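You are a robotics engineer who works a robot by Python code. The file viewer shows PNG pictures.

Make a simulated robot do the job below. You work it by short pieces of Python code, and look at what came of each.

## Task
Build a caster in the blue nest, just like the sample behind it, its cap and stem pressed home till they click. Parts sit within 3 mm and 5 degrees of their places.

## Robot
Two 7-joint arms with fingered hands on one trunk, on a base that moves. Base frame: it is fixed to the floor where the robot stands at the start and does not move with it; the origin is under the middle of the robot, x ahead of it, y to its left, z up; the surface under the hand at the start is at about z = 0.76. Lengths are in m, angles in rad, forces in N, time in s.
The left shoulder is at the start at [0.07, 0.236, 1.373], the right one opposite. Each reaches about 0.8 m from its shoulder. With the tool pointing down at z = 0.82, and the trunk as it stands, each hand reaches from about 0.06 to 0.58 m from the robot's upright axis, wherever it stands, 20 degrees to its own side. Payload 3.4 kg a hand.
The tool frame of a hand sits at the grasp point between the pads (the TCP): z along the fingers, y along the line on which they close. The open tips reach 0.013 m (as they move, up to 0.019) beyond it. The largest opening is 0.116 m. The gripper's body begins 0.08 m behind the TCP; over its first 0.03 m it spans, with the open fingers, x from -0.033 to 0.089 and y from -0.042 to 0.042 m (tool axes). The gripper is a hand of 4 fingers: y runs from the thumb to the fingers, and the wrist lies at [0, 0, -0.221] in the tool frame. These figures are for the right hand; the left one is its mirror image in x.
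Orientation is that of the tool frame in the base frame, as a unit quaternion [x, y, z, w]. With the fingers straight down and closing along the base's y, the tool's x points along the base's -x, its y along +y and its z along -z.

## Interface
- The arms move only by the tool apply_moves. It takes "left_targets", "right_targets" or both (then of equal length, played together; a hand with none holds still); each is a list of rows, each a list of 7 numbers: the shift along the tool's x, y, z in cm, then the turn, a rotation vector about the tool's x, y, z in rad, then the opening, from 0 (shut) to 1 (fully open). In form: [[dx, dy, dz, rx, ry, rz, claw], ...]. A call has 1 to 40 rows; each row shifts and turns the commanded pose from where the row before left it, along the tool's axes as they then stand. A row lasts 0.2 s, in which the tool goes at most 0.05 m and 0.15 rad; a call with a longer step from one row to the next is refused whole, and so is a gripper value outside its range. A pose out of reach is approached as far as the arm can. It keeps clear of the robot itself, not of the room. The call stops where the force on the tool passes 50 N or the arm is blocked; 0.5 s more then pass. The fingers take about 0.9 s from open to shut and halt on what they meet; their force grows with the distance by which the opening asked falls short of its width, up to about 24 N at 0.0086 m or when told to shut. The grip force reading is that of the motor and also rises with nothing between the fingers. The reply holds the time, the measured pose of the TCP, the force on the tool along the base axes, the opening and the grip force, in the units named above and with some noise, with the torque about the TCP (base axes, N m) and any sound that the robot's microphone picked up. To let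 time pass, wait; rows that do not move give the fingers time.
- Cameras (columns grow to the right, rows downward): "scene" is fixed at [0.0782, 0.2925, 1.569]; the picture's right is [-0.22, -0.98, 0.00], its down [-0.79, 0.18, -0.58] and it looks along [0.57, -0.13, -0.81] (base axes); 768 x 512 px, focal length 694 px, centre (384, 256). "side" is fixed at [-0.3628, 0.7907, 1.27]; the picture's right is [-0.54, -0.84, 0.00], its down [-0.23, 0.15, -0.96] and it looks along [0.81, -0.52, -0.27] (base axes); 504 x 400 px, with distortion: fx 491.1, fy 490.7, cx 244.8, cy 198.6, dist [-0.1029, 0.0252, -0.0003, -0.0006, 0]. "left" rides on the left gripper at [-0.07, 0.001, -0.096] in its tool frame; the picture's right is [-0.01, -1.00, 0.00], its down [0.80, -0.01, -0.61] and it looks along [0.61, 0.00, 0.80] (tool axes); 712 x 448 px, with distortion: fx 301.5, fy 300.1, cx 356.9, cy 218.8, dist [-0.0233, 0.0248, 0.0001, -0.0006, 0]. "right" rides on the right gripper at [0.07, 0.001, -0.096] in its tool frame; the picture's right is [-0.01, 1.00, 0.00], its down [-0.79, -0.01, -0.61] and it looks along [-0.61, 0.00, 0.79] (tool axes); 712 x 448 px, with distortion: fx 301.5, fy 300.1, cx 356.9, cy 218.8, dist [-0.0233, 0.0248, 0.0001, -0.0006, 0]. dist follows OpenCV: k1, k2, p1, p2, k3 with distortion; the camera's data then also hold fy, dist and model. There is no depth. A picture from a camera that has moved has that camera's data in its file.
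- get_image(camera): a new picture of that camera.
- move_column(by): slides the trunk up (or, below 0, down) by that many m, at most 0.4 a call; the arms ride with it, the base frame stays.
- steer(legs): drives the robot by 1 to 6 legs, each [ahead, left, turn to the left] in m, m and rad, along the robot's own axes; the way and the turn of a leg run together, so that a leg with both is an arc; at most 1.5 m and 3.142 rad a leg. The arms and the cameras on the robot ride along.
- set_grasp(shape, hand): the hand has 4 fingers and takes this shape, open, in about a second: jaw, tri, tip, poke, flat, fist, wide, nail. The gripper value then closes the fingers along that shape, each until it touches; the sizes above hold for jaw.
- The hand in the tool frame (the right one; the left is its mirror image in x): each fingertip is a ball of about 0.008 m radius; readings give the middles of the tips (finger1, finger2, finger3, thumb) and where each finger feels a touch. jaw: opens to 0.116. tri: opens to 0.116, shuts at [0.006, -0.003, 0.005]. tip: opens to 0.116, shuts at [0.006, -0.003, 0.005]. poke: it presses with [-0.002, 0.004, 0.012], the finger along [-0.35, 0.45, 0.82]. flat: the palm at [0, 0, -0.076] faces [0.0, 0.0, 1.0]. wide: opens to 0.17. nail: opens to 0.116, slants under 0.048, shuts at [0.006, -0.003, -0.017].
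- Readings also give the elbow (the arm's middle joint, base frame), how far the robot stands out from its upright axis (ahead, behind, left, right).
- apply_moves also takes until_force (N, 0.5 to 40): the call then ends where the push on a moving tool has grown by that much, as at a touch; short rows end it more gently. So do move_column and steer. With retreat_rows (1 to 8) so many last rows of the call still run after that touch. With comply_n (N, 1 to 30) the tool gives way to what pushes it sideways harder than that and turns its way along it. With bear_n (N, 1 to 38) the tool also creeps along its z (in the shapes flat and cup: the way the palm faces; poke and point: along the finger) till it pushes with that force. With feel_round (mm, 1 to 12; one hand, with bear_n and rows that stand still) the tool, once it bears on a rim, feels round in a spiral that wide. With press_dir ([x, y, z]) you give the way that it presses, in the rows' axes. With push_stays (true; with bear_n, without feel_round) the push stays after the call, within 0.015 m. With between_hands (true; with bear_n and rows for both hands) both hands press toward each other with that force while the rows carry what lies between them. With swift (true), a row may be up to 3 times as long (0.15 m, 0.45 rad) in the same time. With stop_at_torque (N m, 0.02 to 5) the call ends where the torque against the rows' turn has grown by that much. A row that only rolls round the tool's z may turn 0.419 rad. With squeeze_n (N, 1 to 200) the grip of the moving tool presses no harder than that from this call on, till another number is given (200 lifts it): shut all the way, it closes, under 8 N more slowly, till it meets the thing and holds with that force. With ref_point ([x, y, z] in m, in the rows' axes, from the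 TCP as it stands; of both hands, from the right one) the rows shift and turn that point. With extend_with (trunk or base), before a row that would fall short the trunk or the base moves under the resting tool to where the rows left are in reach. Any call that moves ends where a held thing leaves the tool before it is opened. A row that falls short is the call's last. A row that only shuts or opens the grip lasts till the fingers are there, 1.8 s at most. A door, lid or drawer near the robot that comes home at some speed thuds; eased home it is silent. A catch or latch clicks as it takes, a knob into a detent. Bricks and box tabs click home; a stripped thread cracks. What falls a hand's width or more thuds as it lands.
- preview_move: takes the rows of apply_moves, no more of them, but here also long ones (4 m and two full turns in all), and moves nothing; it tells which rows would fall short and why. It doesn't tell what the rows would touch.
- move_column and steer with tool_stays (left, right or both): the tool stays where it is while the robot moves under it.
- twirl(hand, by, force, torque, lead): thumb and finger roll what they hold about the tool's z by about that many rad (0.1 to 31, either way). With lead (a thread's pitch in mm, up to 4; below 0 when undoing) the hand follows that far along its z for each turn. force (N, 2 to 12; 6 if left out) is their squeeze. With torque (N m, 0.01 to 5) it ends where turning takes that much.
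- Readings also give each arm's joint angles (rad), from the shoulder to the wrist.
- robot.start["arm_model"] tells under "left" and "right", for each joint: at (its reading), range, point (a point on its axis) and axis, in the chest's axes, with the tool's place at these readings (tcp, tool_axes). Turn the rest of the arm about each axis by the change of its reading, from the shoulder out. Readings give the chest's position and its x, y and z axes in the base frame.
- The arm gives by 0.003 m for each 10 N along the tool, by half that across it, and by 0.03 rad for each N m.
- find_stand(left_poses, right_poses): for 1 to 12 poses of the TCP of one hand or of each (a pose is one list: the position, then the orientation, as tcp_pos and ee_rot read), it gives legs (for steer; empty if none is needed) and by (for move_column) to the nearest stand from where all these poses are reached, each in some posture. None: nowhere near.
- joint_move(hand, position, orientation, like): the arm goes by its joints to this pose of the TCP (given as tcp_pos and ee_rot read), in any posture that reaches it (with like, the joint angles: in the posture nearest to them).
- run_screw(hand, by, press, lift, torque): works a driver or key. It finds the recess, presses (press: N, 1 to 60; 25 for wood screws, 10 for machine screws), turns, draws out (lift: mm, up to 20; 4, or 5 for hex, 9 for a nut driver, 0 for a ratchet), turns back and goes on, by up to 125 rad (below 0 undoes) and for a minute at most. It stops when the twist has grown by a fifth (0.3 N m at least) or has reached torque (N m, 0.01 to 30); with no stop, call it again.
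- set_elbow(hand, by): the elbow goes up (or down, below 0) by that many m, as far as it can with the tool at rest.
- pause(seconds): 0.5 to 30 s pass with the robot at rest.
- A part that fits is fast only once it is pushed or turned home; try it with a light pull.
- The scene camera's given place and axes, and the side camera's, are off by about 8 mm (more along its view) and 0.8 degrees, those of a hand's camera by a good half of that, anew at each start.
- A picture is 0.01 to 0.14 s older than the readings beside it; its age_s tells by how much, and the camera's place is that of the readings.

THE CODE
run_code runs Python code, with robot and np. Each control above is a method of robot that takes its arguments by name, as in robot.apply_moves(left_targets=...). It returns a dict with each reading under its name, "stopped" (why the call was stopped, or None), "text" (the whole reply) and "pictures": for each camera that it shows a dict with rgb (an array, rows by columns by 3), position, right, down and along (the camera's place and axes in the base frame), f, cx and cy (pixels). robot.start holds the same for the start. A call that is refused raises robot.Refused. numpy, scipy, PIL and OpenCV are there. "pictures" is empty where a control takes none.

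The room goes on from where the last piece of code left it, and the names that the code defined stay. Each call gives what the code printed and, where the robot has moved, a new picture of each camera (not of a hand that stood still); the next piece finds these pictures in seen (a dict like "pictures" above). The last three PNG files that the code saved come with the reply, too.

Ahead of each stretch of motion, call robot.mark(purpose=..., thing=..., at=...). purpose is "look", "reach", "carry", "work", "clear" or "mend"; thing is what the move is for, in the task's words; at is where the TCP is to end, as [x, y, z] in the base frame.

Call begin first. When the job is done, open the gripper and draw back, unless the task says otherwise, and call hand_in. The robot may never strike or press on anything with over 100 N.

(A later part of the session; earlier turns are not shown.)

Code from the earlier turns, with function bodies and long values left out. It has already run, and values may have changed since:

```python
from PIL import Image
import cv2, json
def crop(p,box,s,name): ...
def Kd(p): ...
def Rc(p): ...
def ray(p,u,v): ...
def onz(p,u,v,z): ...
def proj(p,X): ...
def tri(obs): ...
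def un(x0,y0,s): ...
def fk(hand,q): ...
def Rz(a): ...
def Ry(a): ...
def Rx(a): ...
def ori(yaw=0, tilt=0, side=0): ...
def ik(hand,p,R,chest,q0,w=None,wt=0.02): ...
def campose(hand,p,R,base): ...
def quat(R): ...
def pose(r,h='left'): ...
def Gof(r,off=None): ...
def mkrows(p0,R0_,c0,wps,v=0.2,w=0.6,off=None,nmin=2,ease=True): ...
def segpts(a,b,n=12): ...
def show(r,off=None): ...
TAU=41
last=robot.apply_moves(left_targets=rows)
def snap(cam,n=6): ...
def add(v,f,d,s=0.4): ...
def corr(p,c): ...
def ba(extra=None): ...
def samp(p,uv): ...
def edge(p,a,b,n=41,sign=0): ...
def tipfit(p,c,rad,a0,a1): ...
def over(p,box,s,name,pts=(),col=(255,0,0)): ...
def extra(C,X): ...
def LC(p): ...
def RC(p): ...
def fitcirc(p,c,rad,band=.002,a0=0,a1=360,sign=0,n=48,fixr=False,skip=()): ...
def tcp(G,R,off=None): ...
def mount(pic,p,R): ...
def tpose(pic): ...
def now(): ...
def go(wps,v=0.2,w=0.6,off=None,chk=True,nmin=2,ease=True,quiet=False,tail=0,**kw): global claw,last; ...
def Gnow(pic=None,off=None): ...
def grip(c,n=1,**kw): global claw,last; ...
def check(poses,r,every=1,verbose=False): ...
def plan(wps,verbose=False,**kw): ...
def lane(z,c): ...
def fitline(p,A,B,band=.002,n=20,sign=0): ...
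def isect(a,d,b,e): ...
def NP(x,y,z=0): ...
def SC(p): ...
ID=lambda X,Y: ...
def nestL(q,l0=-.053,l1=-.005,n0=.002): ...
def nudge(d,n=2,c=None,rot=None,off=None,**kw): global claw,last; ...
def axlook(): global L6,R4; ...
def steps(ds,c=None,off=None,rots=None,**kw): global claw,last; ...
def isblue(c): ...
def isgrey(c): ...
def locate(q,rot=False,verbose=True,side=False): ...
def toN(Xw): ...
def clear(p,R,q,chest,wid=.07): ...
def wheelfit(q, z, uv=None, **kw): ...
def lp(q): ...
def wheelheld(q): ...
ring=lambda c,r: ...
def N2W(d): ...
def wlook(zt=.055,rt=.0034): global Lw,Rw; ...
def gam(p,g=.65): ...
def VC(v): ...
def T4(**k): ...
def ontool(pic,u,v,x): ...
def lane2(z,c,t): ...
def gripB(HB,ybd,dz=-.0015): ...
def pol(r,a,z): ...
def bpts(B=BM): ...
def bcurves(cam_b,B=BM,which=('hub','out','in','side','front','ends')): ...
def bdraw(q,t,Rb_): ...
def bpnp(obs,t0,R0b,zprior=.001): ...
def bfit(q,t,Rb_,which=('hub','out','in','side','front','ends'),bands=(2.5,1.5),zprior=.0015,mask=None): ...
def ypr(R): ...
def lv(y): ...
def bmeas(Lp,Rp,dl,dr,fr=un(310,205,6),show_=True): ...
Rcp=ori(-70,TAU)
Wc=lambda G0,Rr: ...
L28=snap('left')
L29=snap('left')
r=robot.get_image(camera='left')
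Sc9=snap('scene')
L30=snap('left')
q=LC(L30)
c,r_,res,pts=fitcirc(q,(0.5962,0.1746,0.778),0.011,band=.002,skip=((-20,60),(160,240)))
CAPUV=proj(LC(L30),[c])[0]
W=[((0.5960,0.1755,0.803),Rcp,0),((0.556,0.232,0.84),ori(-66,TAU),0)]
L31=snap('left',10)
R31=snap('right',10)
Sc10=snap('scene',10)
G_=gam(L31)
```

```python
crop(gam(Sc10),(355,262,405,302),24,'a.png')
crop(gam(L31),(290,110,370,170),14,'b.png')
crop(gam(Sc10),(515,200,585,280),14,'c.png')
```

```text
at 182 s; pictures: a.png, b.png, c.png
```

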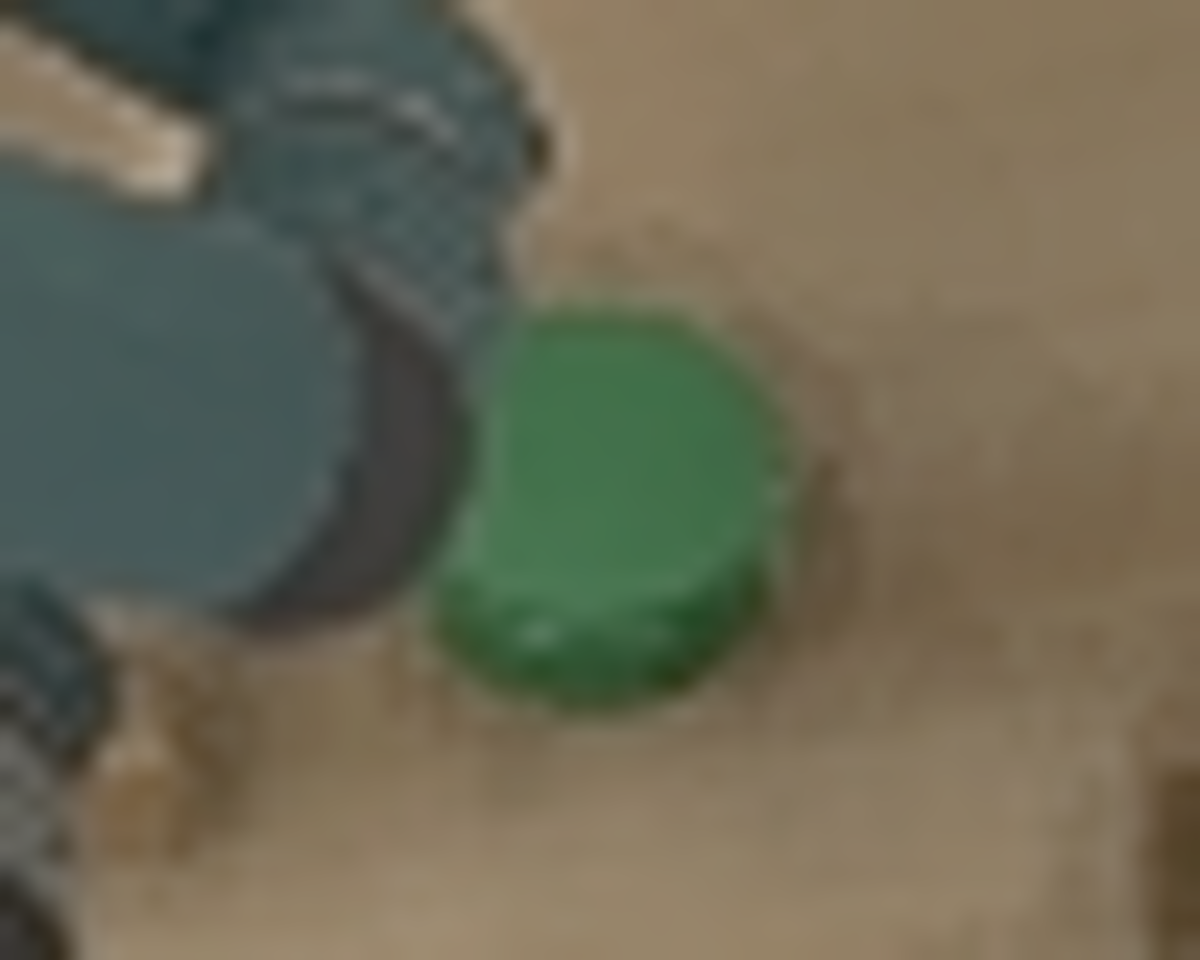

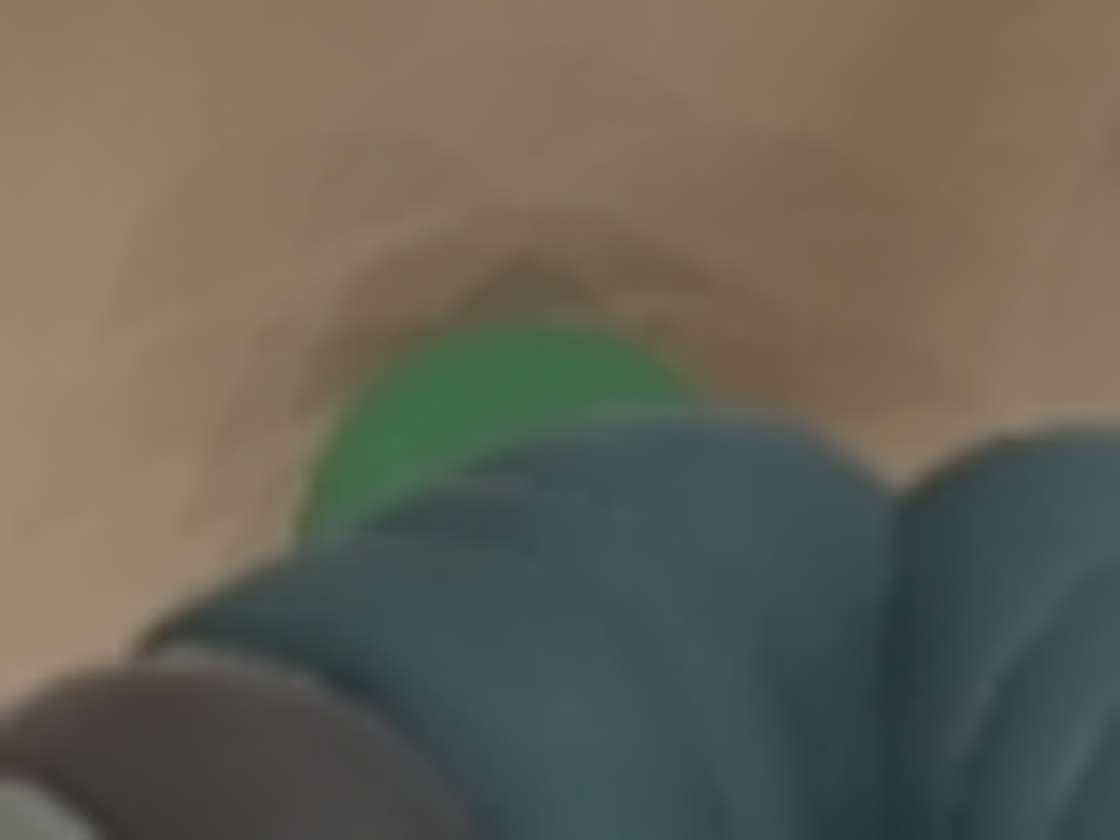

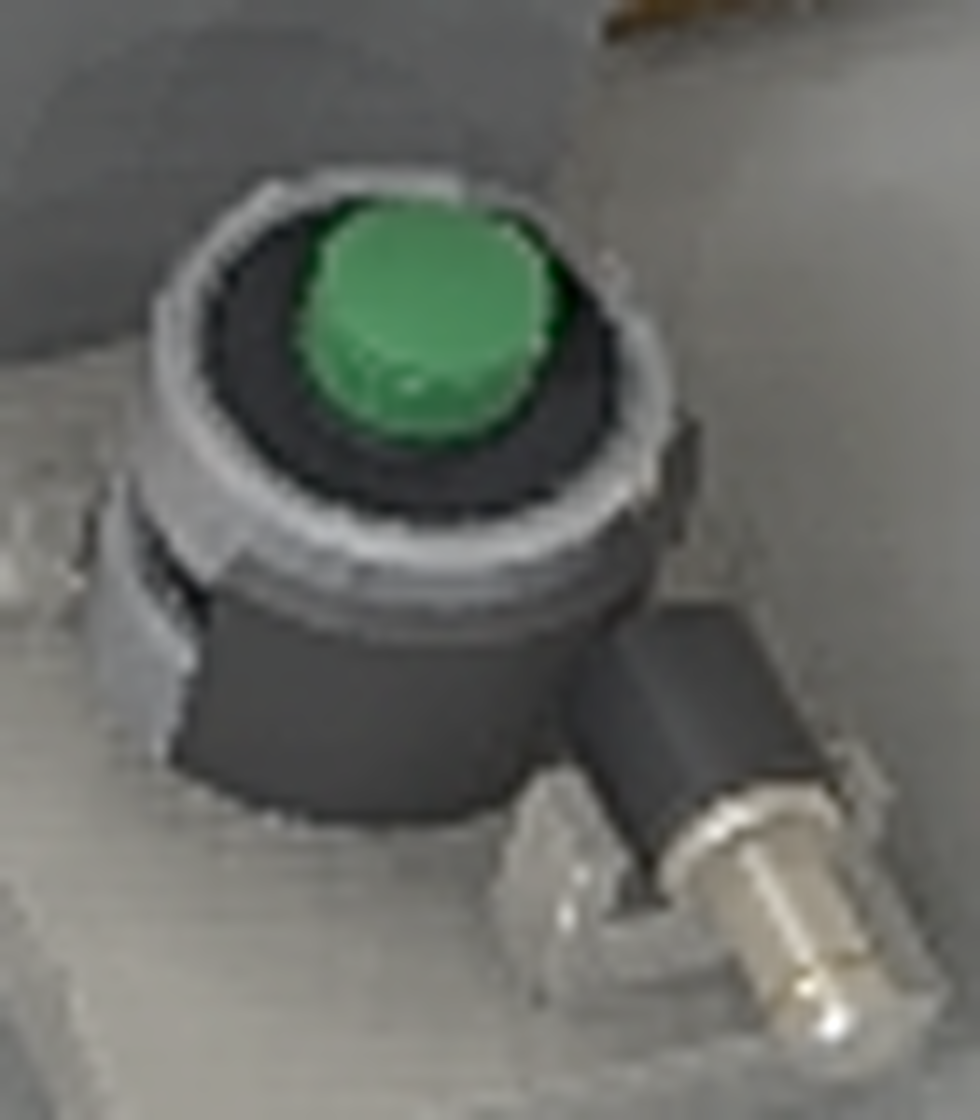

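```python
q=LC(L31)
for nm,pt in (('top',(290+540/14,110+313/14)),('left',(290+300/14,110+530/14))): print(nm,onz(q,*pt,0.776).round(4))
c,r_,res,pts=fitcirc(q,(0.595,0.186,0.7765),0.011,band=.004,a0=-95,a1=10,n=30,fixr=True); print(c.round(4),res)
over(gam(L31),(290,110,370,170),14,'a.png',pts)
print('scene',onz(SC(Sc10),355+618/24-.5,262+450/24-.5,0.778).round(4))
CP=c.copy()
qj=np.array(last['left_joint angles']); ch=np.array(last['chest position'])
NOFF=np.array([-0.008,-0.002,-0.008])
for yaw in (-110,-90,-60,-30,0):
  for t,s in ((0,0),(8,0)):
    R=ori(yaw,t,s); p=np.array([CP[0],CP[1],0.777])-R@NOFF
    qq,e=ik('left',p,R,ch,qj,wt=0.01); print(yaw,t,qq.round(2),round(e,4),[np.round(a,3) for a in clear(p,R,qq,ch)])
print([j['range'] for j in robot.start['arm_model']['left']['joints']] if 'joints' in robot.start['arm_model']['left'] else robot.start['arm_model']['left'])
```

```text
top [0.6007 0.1752 0.776 ]
left [0.6065 0.1895 0.776 ]
[0.5966 0.1858 0.7765] 0.06291054066301718
scene [0.5989 0.185  0.778 ]
-110 0 [ 1.11  0.13 -1.22  0.42  1.13 -1.27 -0.07] 0.0007 [np.float64(0.004), np.float64(0.032), array([0.319, 0.245, 1.093])]
-110 8 [ 1.14  0.07 -1.12  0.2   1.22 -1.25 -0.27] 0.0398 [np.float64(0.012), np.float64(0.029), array([0.323, 0.229, 1.102])]
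-90 0 [ 1.09  0.17 -1.21  0.49  1.11 -1.28  0.3 ] 0.0005 [np.float64(0.007), np.float64(0.033), array([0.317, 0.255, 1.089])]
-90 8 [ 1.07  0.21 -1.13  0.49  1.2  -1.26  0.2 ] 0.0005 [np.float64(0.029), np.float64(0.036), array([0.313, 0.269, 1.086])]
-60 0 [ 1.07  0.2  -1.18  0.57  1.07 -1.3   0.86] 0.0003 [np.float64(0.011), np.float64(0.033), array([0.313, 0.265, 1.084])]
-60 8 [ 0.98  0.34 -1.1   0.77  1.11 -1.24  0.87] 0.0001 [np.float64(0.036), np.float64(0.037), array([0.298, 0.302, 1.07 ])]
-30 0 [ 1.04  0.22 -1.14  0.62  1.03 -1.32  1.41] 0.0002 [np.float64(0.011), np.float64(0.033), array([0.31 , 0.271, 1.079])]
-30 8 [ 0.92  0.37 -1.05  0.91  0.96 -1.25  1.48] 0.0001 [np.float64(0.027), np.float64(0.04), array([0.288, 0.311, 1.058])]
0 0 [ 1.02  0.22 -1.09  0.65  0.98 -1.34  1.94] 0.0002 [np.float64(0.009), np.float64(0.033), array([0.308, 0.271, 1.075])]
0 8 [ 0.88  0.34 -0.99  0.95  0.82 -1.3   2.06] 0.0001 [np.float64(0.01), np.float64(0.042), array([0.284, 0.304, 1.049])]
{'at': [-0.02531, 1.00025, -0.09582, 2.03837, 1.00479, -1.71932, 2.01533], 'range': [[-1.15192, 2.96706], [-0.40143, 2.56563], [-2.56563, 2.56563], [0.03491, 2.51327], [-2.86234, 2.86234], [-2.00713, 2.00713], [-3.00197, 3.00197]], 'point': [[0.0667, 0.1676, 0.0004], [0.0667, 0.2345, 0.0005], [0.0657, 0.3036, -0.0437], [0.0918, 0.4634, -0.1499], [0.191, 0.4429, -0.1503], [0.3751, 0.3551, -0.1192], [0.3753, 0.3551, -0.1742]], 'axis': [[0.0, -1.0, -0.0012], [0.9997, 0.0, -0.0228], [0.0123, -0.8422, 0.539], [-0.1147, -0.5367, -0.836], [-0.8922, 0.4256, -0.1508], [-0.4302, -0.9027, -0.0029], [-0.0039, -0.0014, 1.0]], 'slides': [False, False, False, False, False, False, False], 'tcp': [0.376, 0.3554, -0.3406], 'tool_axes': [[-1.0, 0.0001, -0.0039], [0.0001, 1.0, 0.0014], [0.0039, 0.0014, -1.0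]]}
at 182 s; pictures: a.png
```

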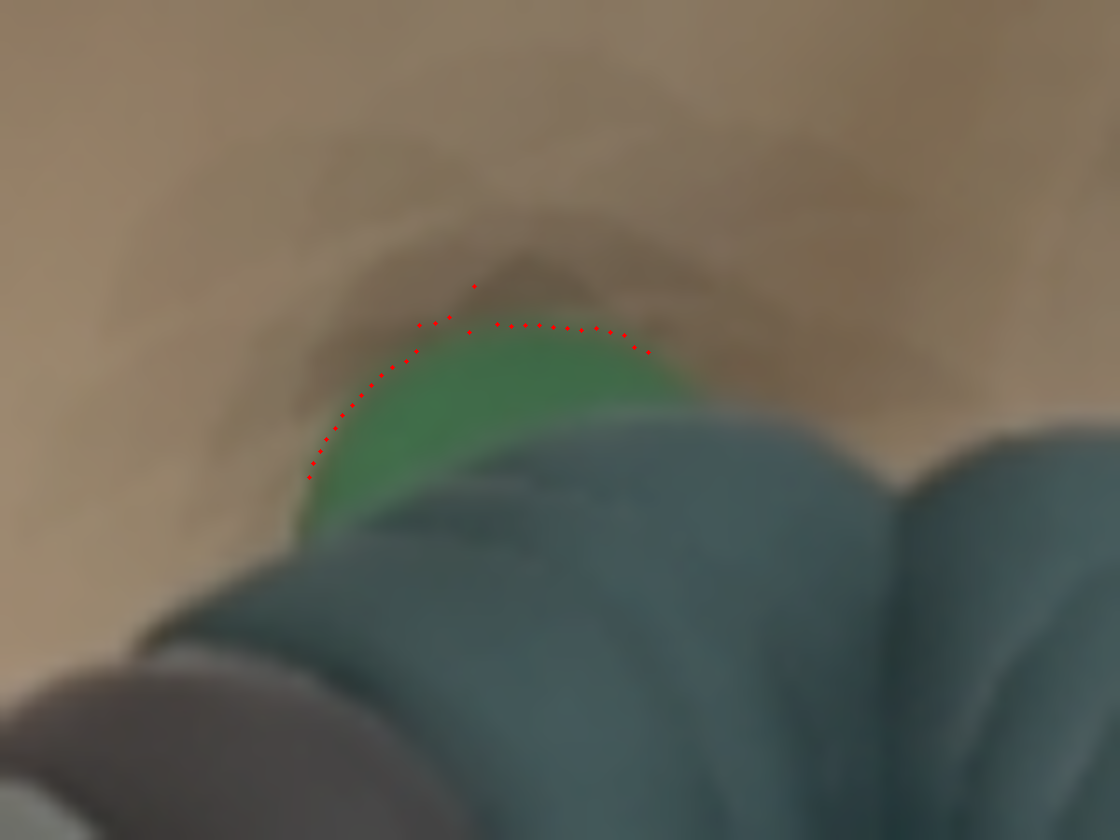

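```python
robot.mark(purpose='mend',thing='cap',at=[0.5966,0.1858,0.77])
last=robot.set_grasp(shape='nail',hand='left'); claw=1.0; show(last); print(last['text'])
```

```text
t 183.2 stop None G [0.556  0.2323 0.8379] rpy [-41.21   0.17 -65.85] F [0.3, 0.6, 0.4] M [0.01, 0.0, 0.02] w 0.1157 gf 0.1 elbow [0.2055, 0.4241, 1.0589]
   tips [[-0.0191, 0.0619, 0.0069], [0.0187, 0.0617, 0.0072], [0.019, -0.0624, 0.0058], [-0.0189, -0.0604, 0.0072]] q [0.63, 0.827, -0.733, 1.381, 1.588, -1.058, 0.553] chest [0.0015, 0.0016, 1.2053]
t: 183.2
left_tcp_pos: [0.5607, 0.2216, 0.8534]
left_ee_rot: [0.509, 0.785, -0.19, 0.296]
left_ft_force: [0.3, 0.6, 0.4]
left_moment: [0.01, 0.0, 0.02]
left_grip_width: 0.1157
left_grip_force: 0.1
left_shape: nail
left_fingertips: [[-0.0191, 0.0619, 0.0069], [0.0187, 0.0617, 0.0072], [0.019, -0.0624, 0.0058], [-0.0189, -0.0604, 0.0072]]
left_joint angles: [0.63, 0.827, -0.733, 1.381, 1.588, -1.058, 0.553]
left_elbow: [0.2055, 0.4241, 1.0589]
right_tcp_pos: [0.3684, -0.1997, 0.8731]
right_ee_rot: [-0.566, 0.813, -0.078, 0.114]
right_ft_force: [0.4, 0.1, 0.5]
right_moment: [0.02, -0.04, -0.03]
right_grip_width: 0.116
right_grip_force: 0.1
right_shape: jaw
right_fingertips: [[0.0189, 0.0656, 0.0045], [-0.0189, 0.0668, 0.0055], [-0.0194, -0.066, 0.0054], [0.019, -0.0655, 0.0049]]
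right_joint angles: [-0.187, 0.024, -0.143, 2.396, -0.042, -1.932, -2.665]
right_elbow: [0.0472, -0.2383, 0.9316]
trunk travel left (down, up): [-0.711, 0.229]
robot x, y, heading: [0.0008, -0.002, -0.004]
stands out: [0.637, 0.263, 0.499, 0.293]
chest position: [0.0015, 0.0016, 1.2053]
chest axes: [[1.0, 0.0, -0.0019], [0.0, 1.0, -0.0008], [0.0019, 0.0008, 1.0]]
at 183 s; pictures: scene, left, side
```

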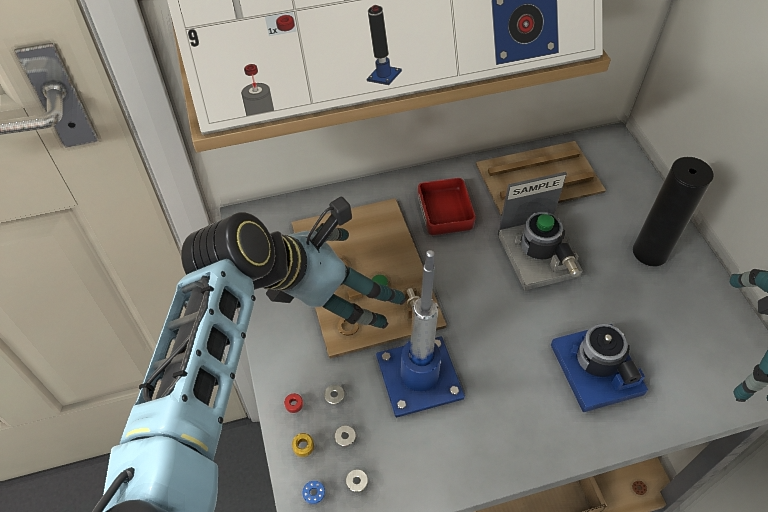

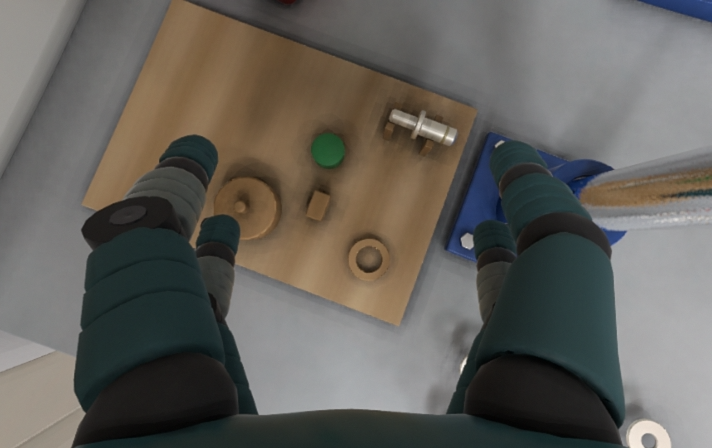

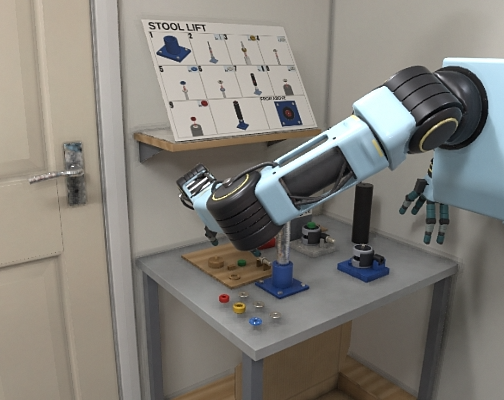

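```python
L32=snap('left'); q=LC(L32); c,r_,res,pts=fitcirc(q,CP,0.011,band=.003,fixr=True); print(c.round(4),res)
NOFF=np.array([-0.008,-0.002,0.0]); Rn=ori(-80,10)
W=[((0.5966,0.186,0.818),Rn,0.29)]
plan(W,v=.12,off=NOFF,verbose=True)
```

```text
[0.5967 0.1858 0.7765] 0.09480740491786233
8 rows
[0.557 0.231 0.837] post 0.034 [ 0.65  0.8  -0.75  1.35  1.57 -1.07  0.55] [0.209 0.42  1.057]
[0.561 0.229 0.834] post 0.035 [ 0.7   0.77 -0.79  1.31  1.52 -1.11  0.56] [0.22  0.413 1.059]
[0.567 0.226 0.829] post 0.038 [ 0.78  0.72 -0.85  1.25  1.44 -1.17  0.58] [0.237 0.399 1.063]
[0.574 0.223 0.823] post 0.042 [ 0.86  0.64 -0.91  1.17  1.36 -1.23  0.58] [0.256 0.382 1.068]
[0.582 0.219 0.818] post 0.047 [ 0.93  0.56 -0.98  1.07  1.29 -1.29  0.57] [0.274 0.362 1.074]
[0.588 0.215 0.813] post 0.053 [ 1.    0.47 -1.03  0.96  1.23 -1.33  0.55] [0.29  0.339 1.08 ]
[0.593 0.213 0.81 ] post 0.057 [ 1.03  0.41 -1.07  0.88  1.2  -1.35  0.53] [0.299 0.323 1.085]
[0.594 0.212 0.809] post 0.054 [ 1.05  0.39 -1.08  0.85  1.19 -1.36  0.52] [0.302 0.317 1.087]
min clearance post 0.034 shelf -0.012 ikerr 0.0000 maxq4 1.35 end q [ 1.05  0.39 -1.08  0.85  1.19 -1.36  0.52] elbow [0.302 0.317 1.087]
every row is in reach
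left fingertips at the last pose, as now bent (base frame): [[0.66, 0.186, 0.811], [0.654, 0.222, 0.805], [0.532, 0.201, 0.806], [0.541, 0.165, 0.811]]
at 183 s; pictures: scene, side
```

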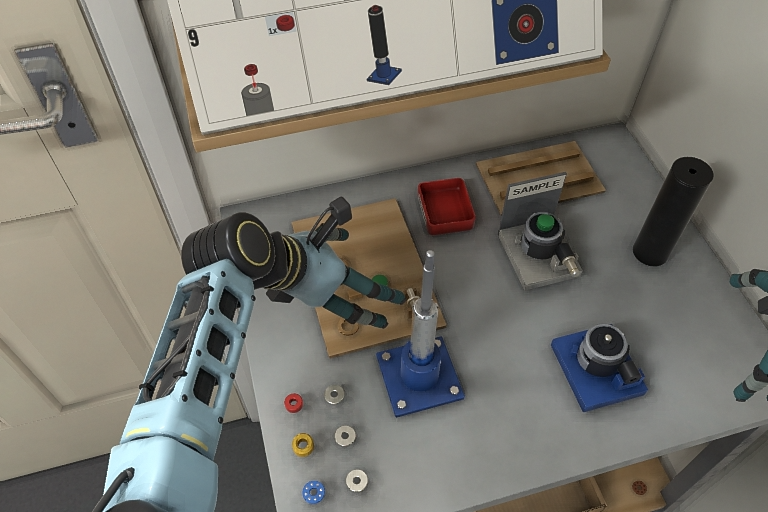

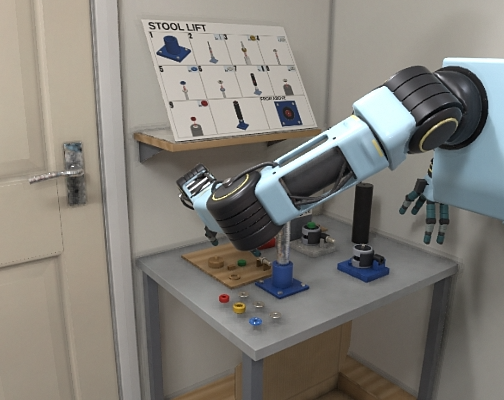

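```python
W=[((0.594,0.188,0.820),ori(-76,27),0.29)]
plan(W,v=.12,off=NOFF)
```

```text
6 rows
min clearance post 0.034 shelf 0.012 ikerr 0.0000 maxq4 1.34 end q [ 0.91  0.52 -0.93  0.94  1.39 -1.23  0.42] elbow [0.276 0.352 1.067]
every row is in reach
left fingertips at the last pose, as now bent (base frame): [[0.658, 0.191, 0.817], [0.649, 0.224, 0.8], [0.529, 0.195, 0.801], [0.54, 0.162, 0.817]]
at 183 s; pictures: scene, side
```

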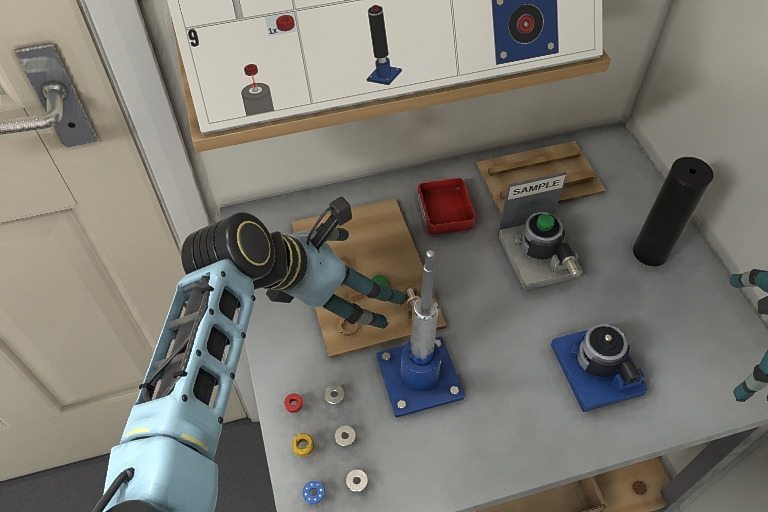

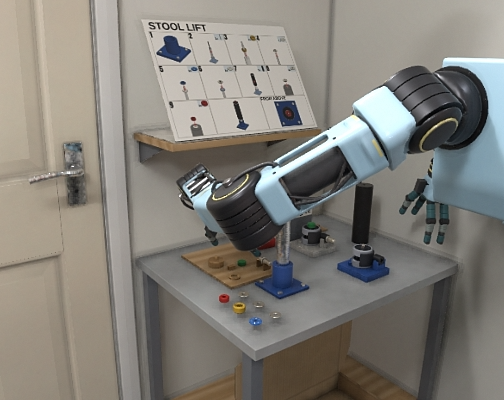

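```python
W=[((0.591,0.189,0.820),ori(-76,32),0.29)]
go(W,v=.1,off=NOFF,tail=1)
L33=snap('left'); R33=snap('right',10); crop(gam(L33),(156,60,556,360),3,'a.png'); crop(gam(R33),(260,330,400,440),8,'b.png')
```

```text
min clearance post 0.034 shelf 0.023 ikerr 0.0000 maxq4 1.34 end q [ 0.87  0.54 -0.88  0.95  1.47 -1.2   0.35] elbow [0.267 0.359 1.061]
t 185.3 stop None G [0.5914 0.1876 0.8194] rpy [-31.82  -0.14 -76.19] F [0.6, 0.6, 0.5] M [0.0, 0.01, -0.02] w 0.0325 gf 0.1 elbow [0.2673, 0.3621, 1.0616]
   tips [[-0.0194, 0.0231, -0.0172], [0.019, 0.0237, -0.0169], [0.0187, -0.0242, -0.0168], [-0.0186, -0.0244, -0.0175]] q [0.857, 0.555, -0.873, 0.984, 1.459, -1.21, 0.367] chest [0.0019, 0.0013, 1.2053]
   >> left joints allow a turn about the tool's z of: [3.316, -2.618]
at 185 s; pictures: scene, left, side, a.png, b.png
```

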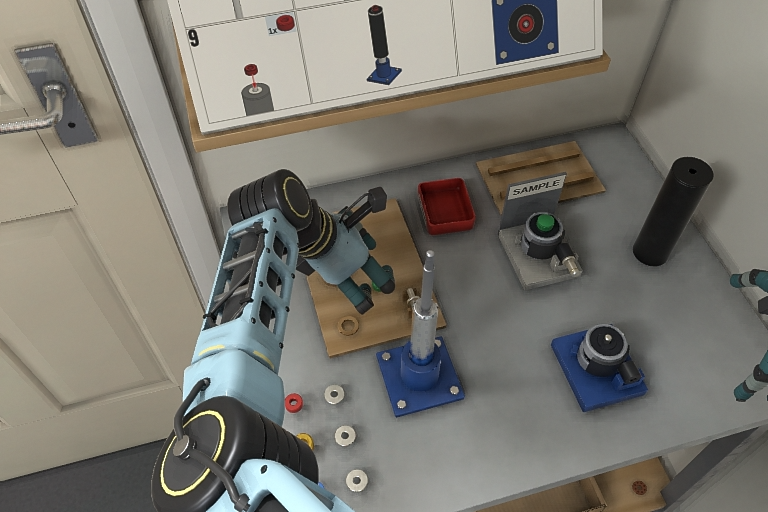

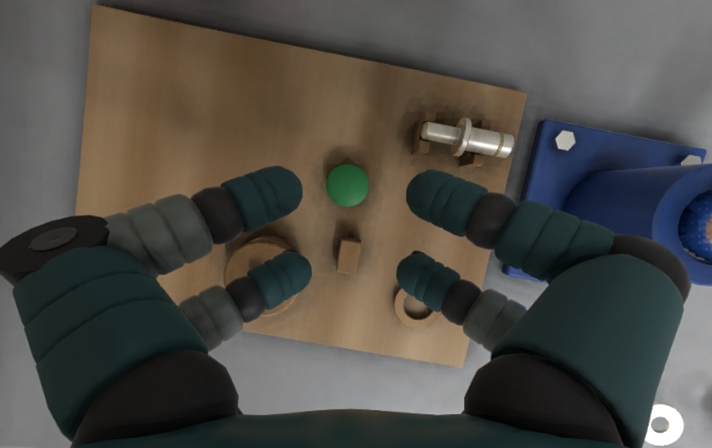

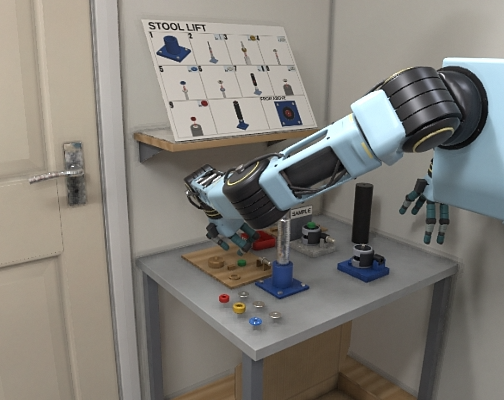

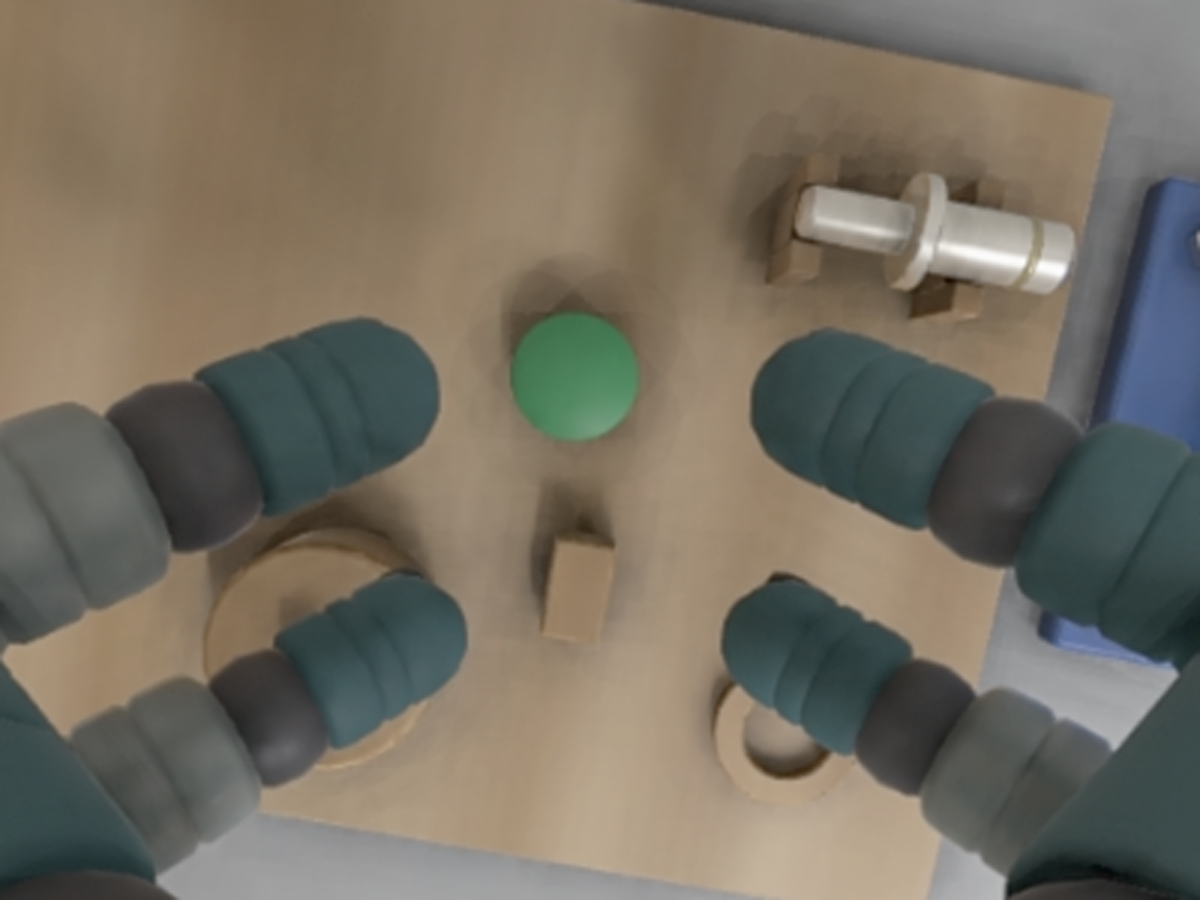

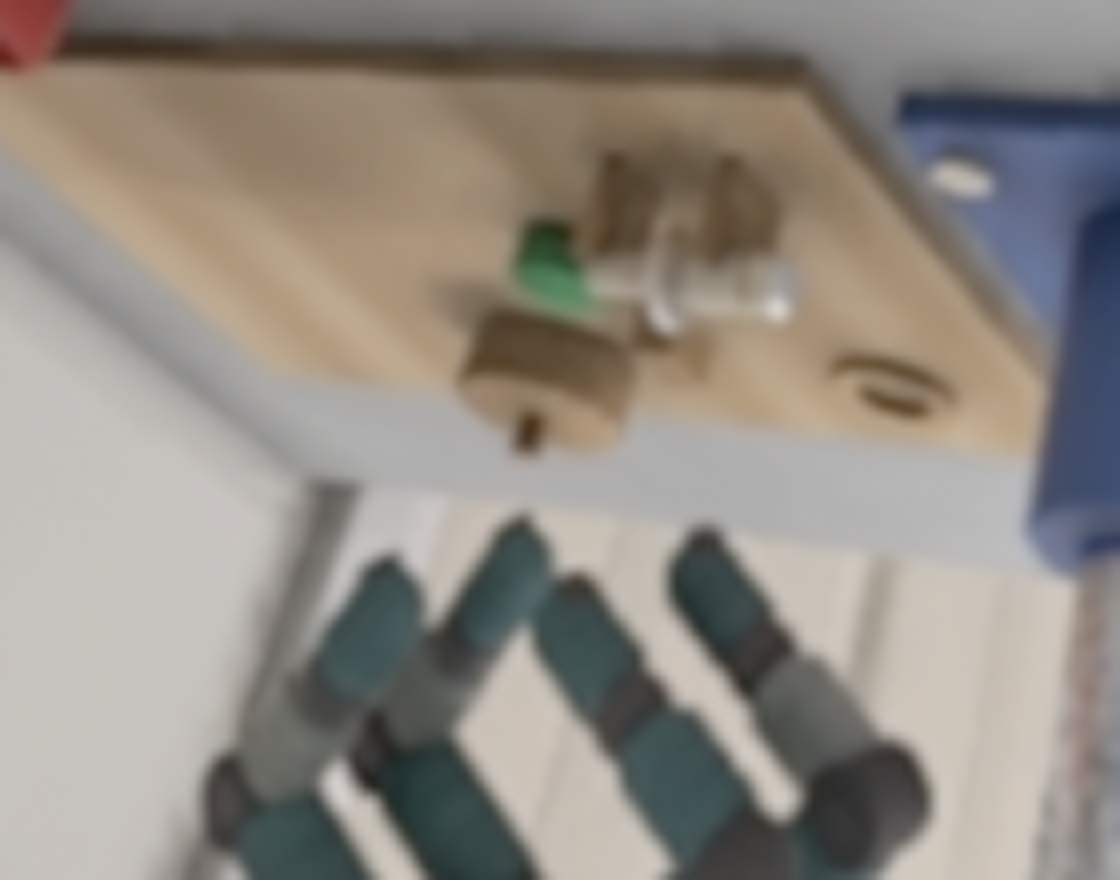

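```python
L33=snap('left',16)
def gam2(p,g=0.45):
    q=dict(p); q['rgb']=(255*(p['rgb']/255.)**g).astype(np.uint8); return q
a=gam2(L33)['rgb']
t=[cv2.resize(np.ascontiguousarray(a[y:y+60,x:x+70]),None,fx=10,fy=10,interpolation=cv2.INTER_CUBIC) for x,y in((240,155),(398,158),(250,240),(388,242))]
Image.fromarray(np.vstack([np.hstack(t[:2]),np.hstack(t[2:])])).save('a.png')
R33=snap('right',30); crop(gam2(R33,.7),(285,385,375,440),14,'b.png')
Sc11=snap('scene',20); crop(gam2(Sc11,.6),(718,260,768,410),8,'c.png')
```

```text
at 185 s; pictures: a.png, b.png, c.png
```

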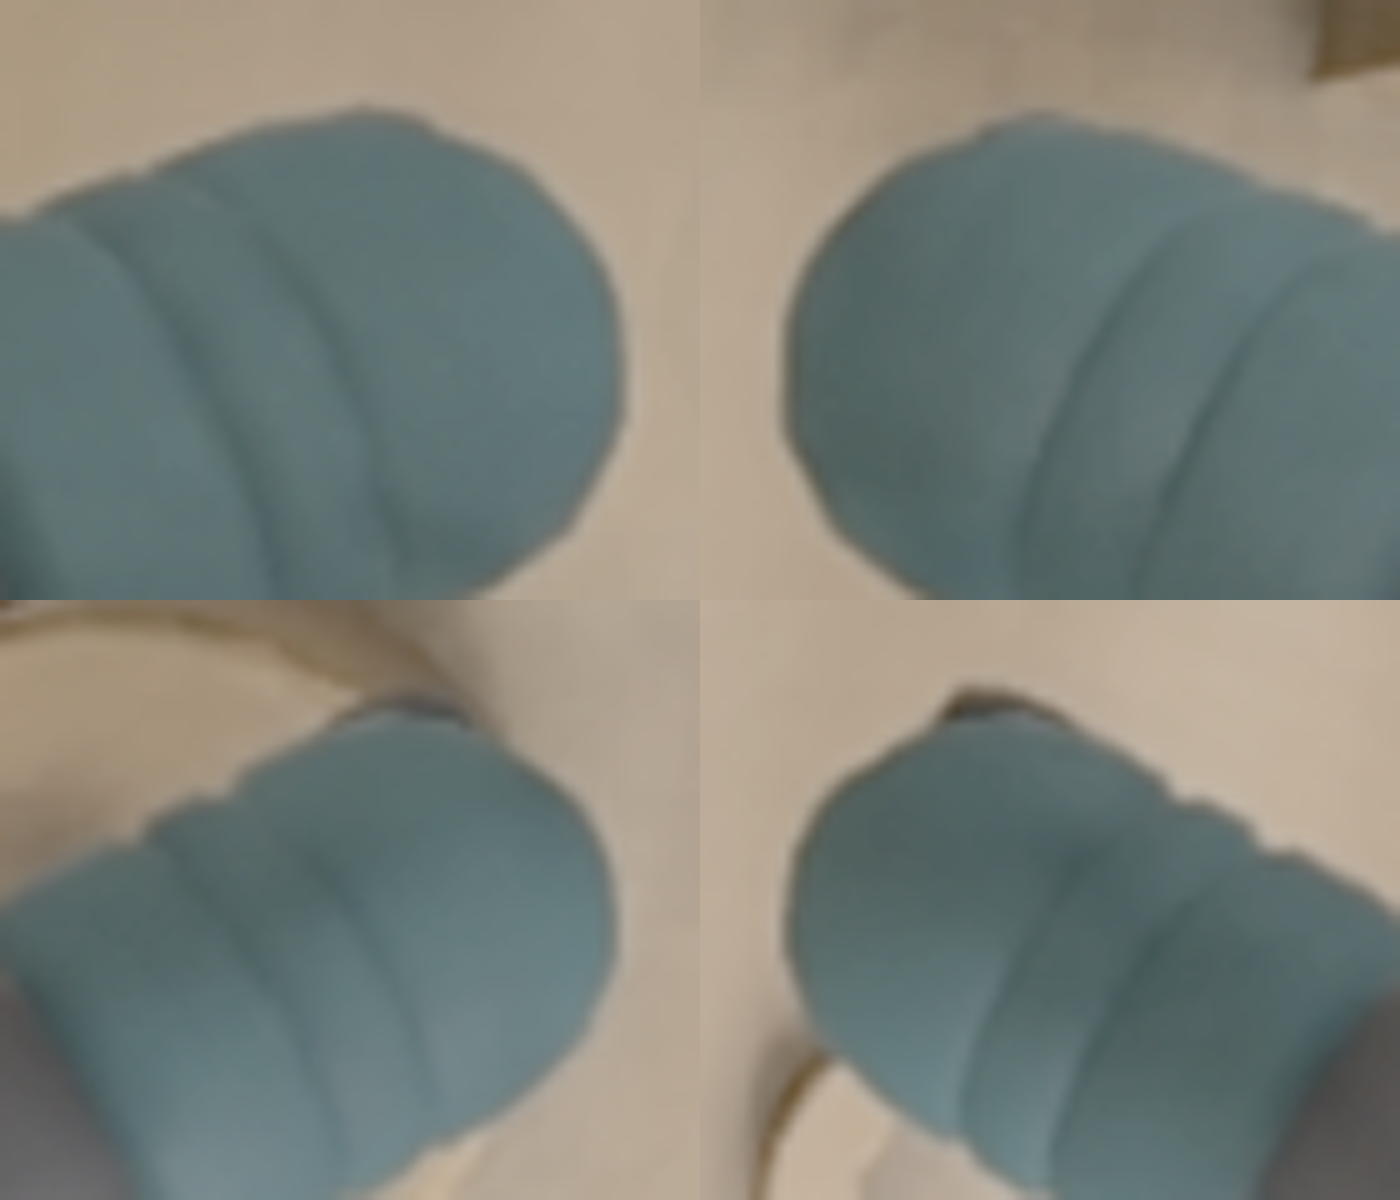

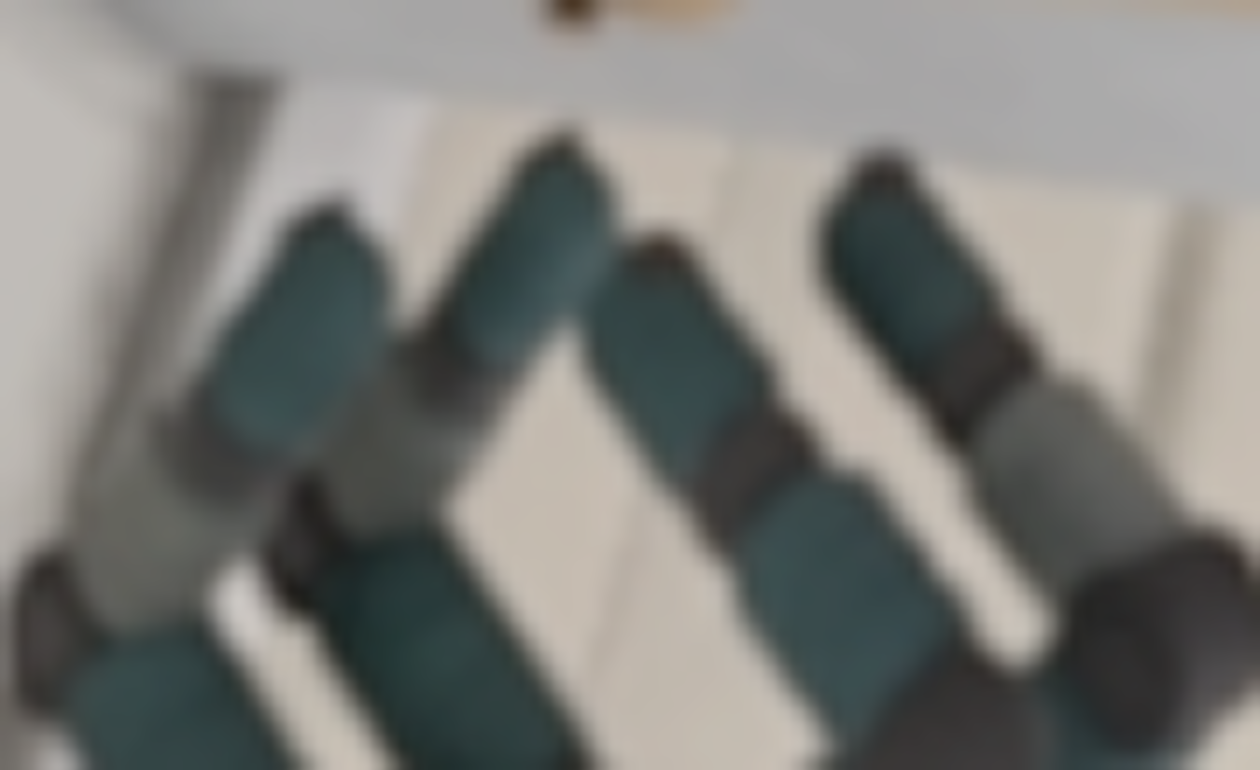

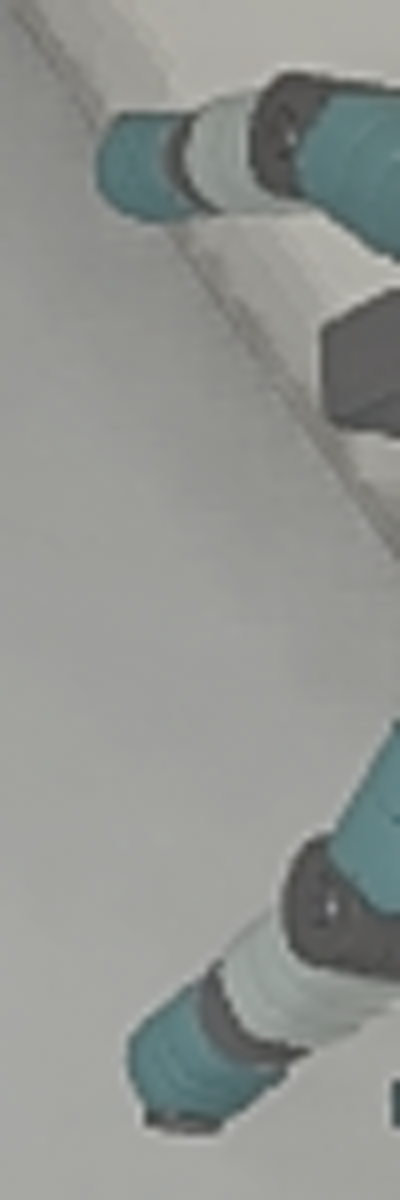

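```python
def tray(L,u,v):
    q=LC(L); p,R=tpose(L); o,d=ray(q,u,v); return R.T@(np.array(o)-p),R.T@d
def onx(L,u,v,x):
    o,d=tray(L,u,v); return (o+d*(x-o[0])/d[0])*1000
for w in (.003,.004,.005):
    print(w,onx(L33,414,250.3,.019-w).round(1),onx(L33,295.5,250.0,.019-w).round(1))
print('DIP near',onx(L33,156+268/3,60+718/3,.019).round(1),onx(L33,156+915/3,60+727/3,.019).round(1))
print('DIP far',onx(L33,156+185/3,60+467/3,-.019).round(1),onx(L33,156+1002/3,60+483/3,-.019).round(1))
print('ball near',onx(L33,250+42.5,240+31.5,.019).round(1),onx(L33,388+27.5,242+31.5,.019).round(1))
print('ball far',onx(L33,240+37.5,155+37,-.019).round(1),onx(L33,398+33,158+37,-.019).round(1))
q=LC(L33)
for z in (.773,.776,.779):
    print(z,[ (lambda c:(c[0].round(4).tolist(),round(c[1]*1000,2)))(fitcirc(LC(L),(0.5967,0.1858,z),0.011,band=.003)) for L in (L32,L33)])
# board corner heights by triangulation
crop(gam(L32),(300,95,480,185),8,'a.png'); crop(gam(L33),(400,80,540,180),10,'b.png')
```

```text
0.003 [ 16.  -24.6  -7.2] [16.  23.9 -7.7]
0.004 [ 15.  -24.3  -8.2] [15.  23.6 -8.8]
0.005 [ 14.  -24.   -9.3] [14.  23.3 -9.8]
DIP near [ 19.   38.4 -30.2] [ 19.  -38.3 -30.7]
DIP far [-19.   37.8 -31.1] [-19.  -37.3 -32.1]
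ball near [ 19.   23.9 -16.7] [ 19.  -24.1 -17.2]
ball far [-19.   23.9 -18.6] [-19.  -23.5 -19.2]
0.773 [([0.5974, 0.185, 0.773], np.float64(11.28)), ([0.596, 0.1865, 0.773], np.float64(11.32))]
0.776 [([0.5968, 0.1857, 0.776], np.float64(11.11)), ([0.5959, 0.1865, 0.776], np.float64(11.11))]
0.779 [([0.5962, 0.1864, 0.779], np.float64(10.94)), ([0.5959, 0.1865, 0.779], np.float64(10.9))]
at 185 s; pictures: a.png, b.png
```

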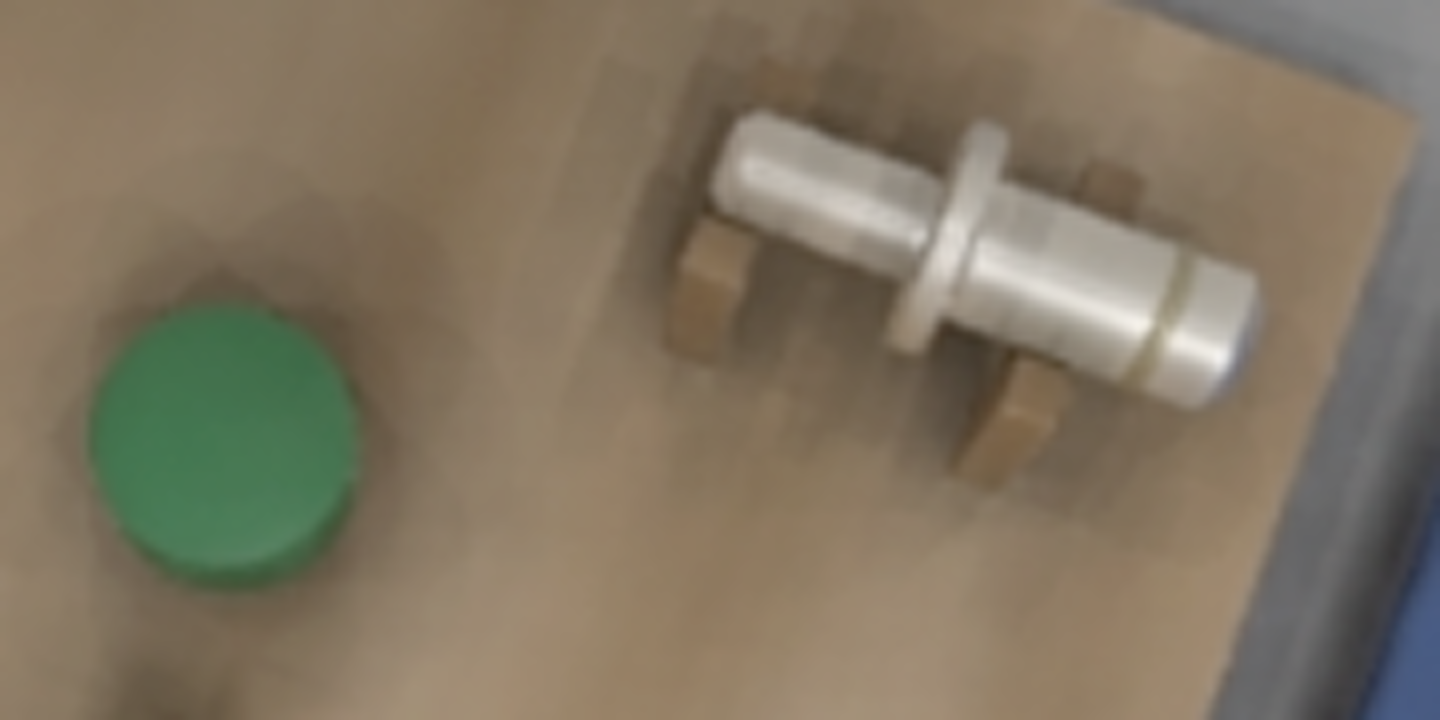

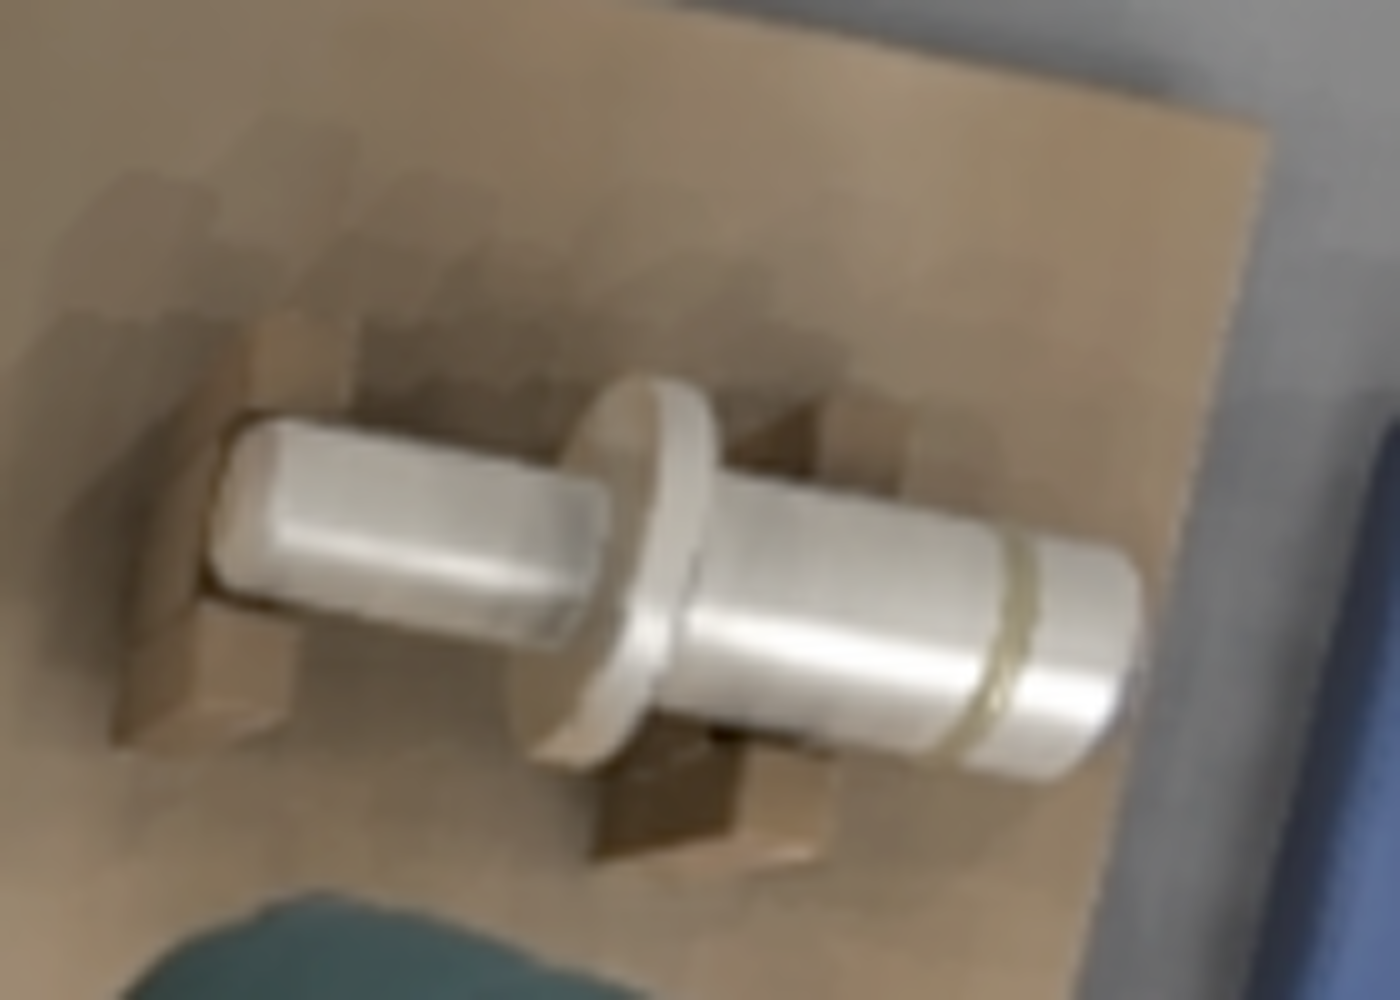

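```python
print('PIP thumb',onx(L33,52,238,-.031).round(1))
crop(gam(L32),(190,150,410,300),6,'a.png')
crop(gam(L28),(220,270,450,420),6,'b.png')
crop(gam(L33),(210,220,450,340),6,'c.png')
```

```text
PIP thumb [-31.   56.9 -54.4]
at 185 s; pictures: a.png, b.png, c.png
```

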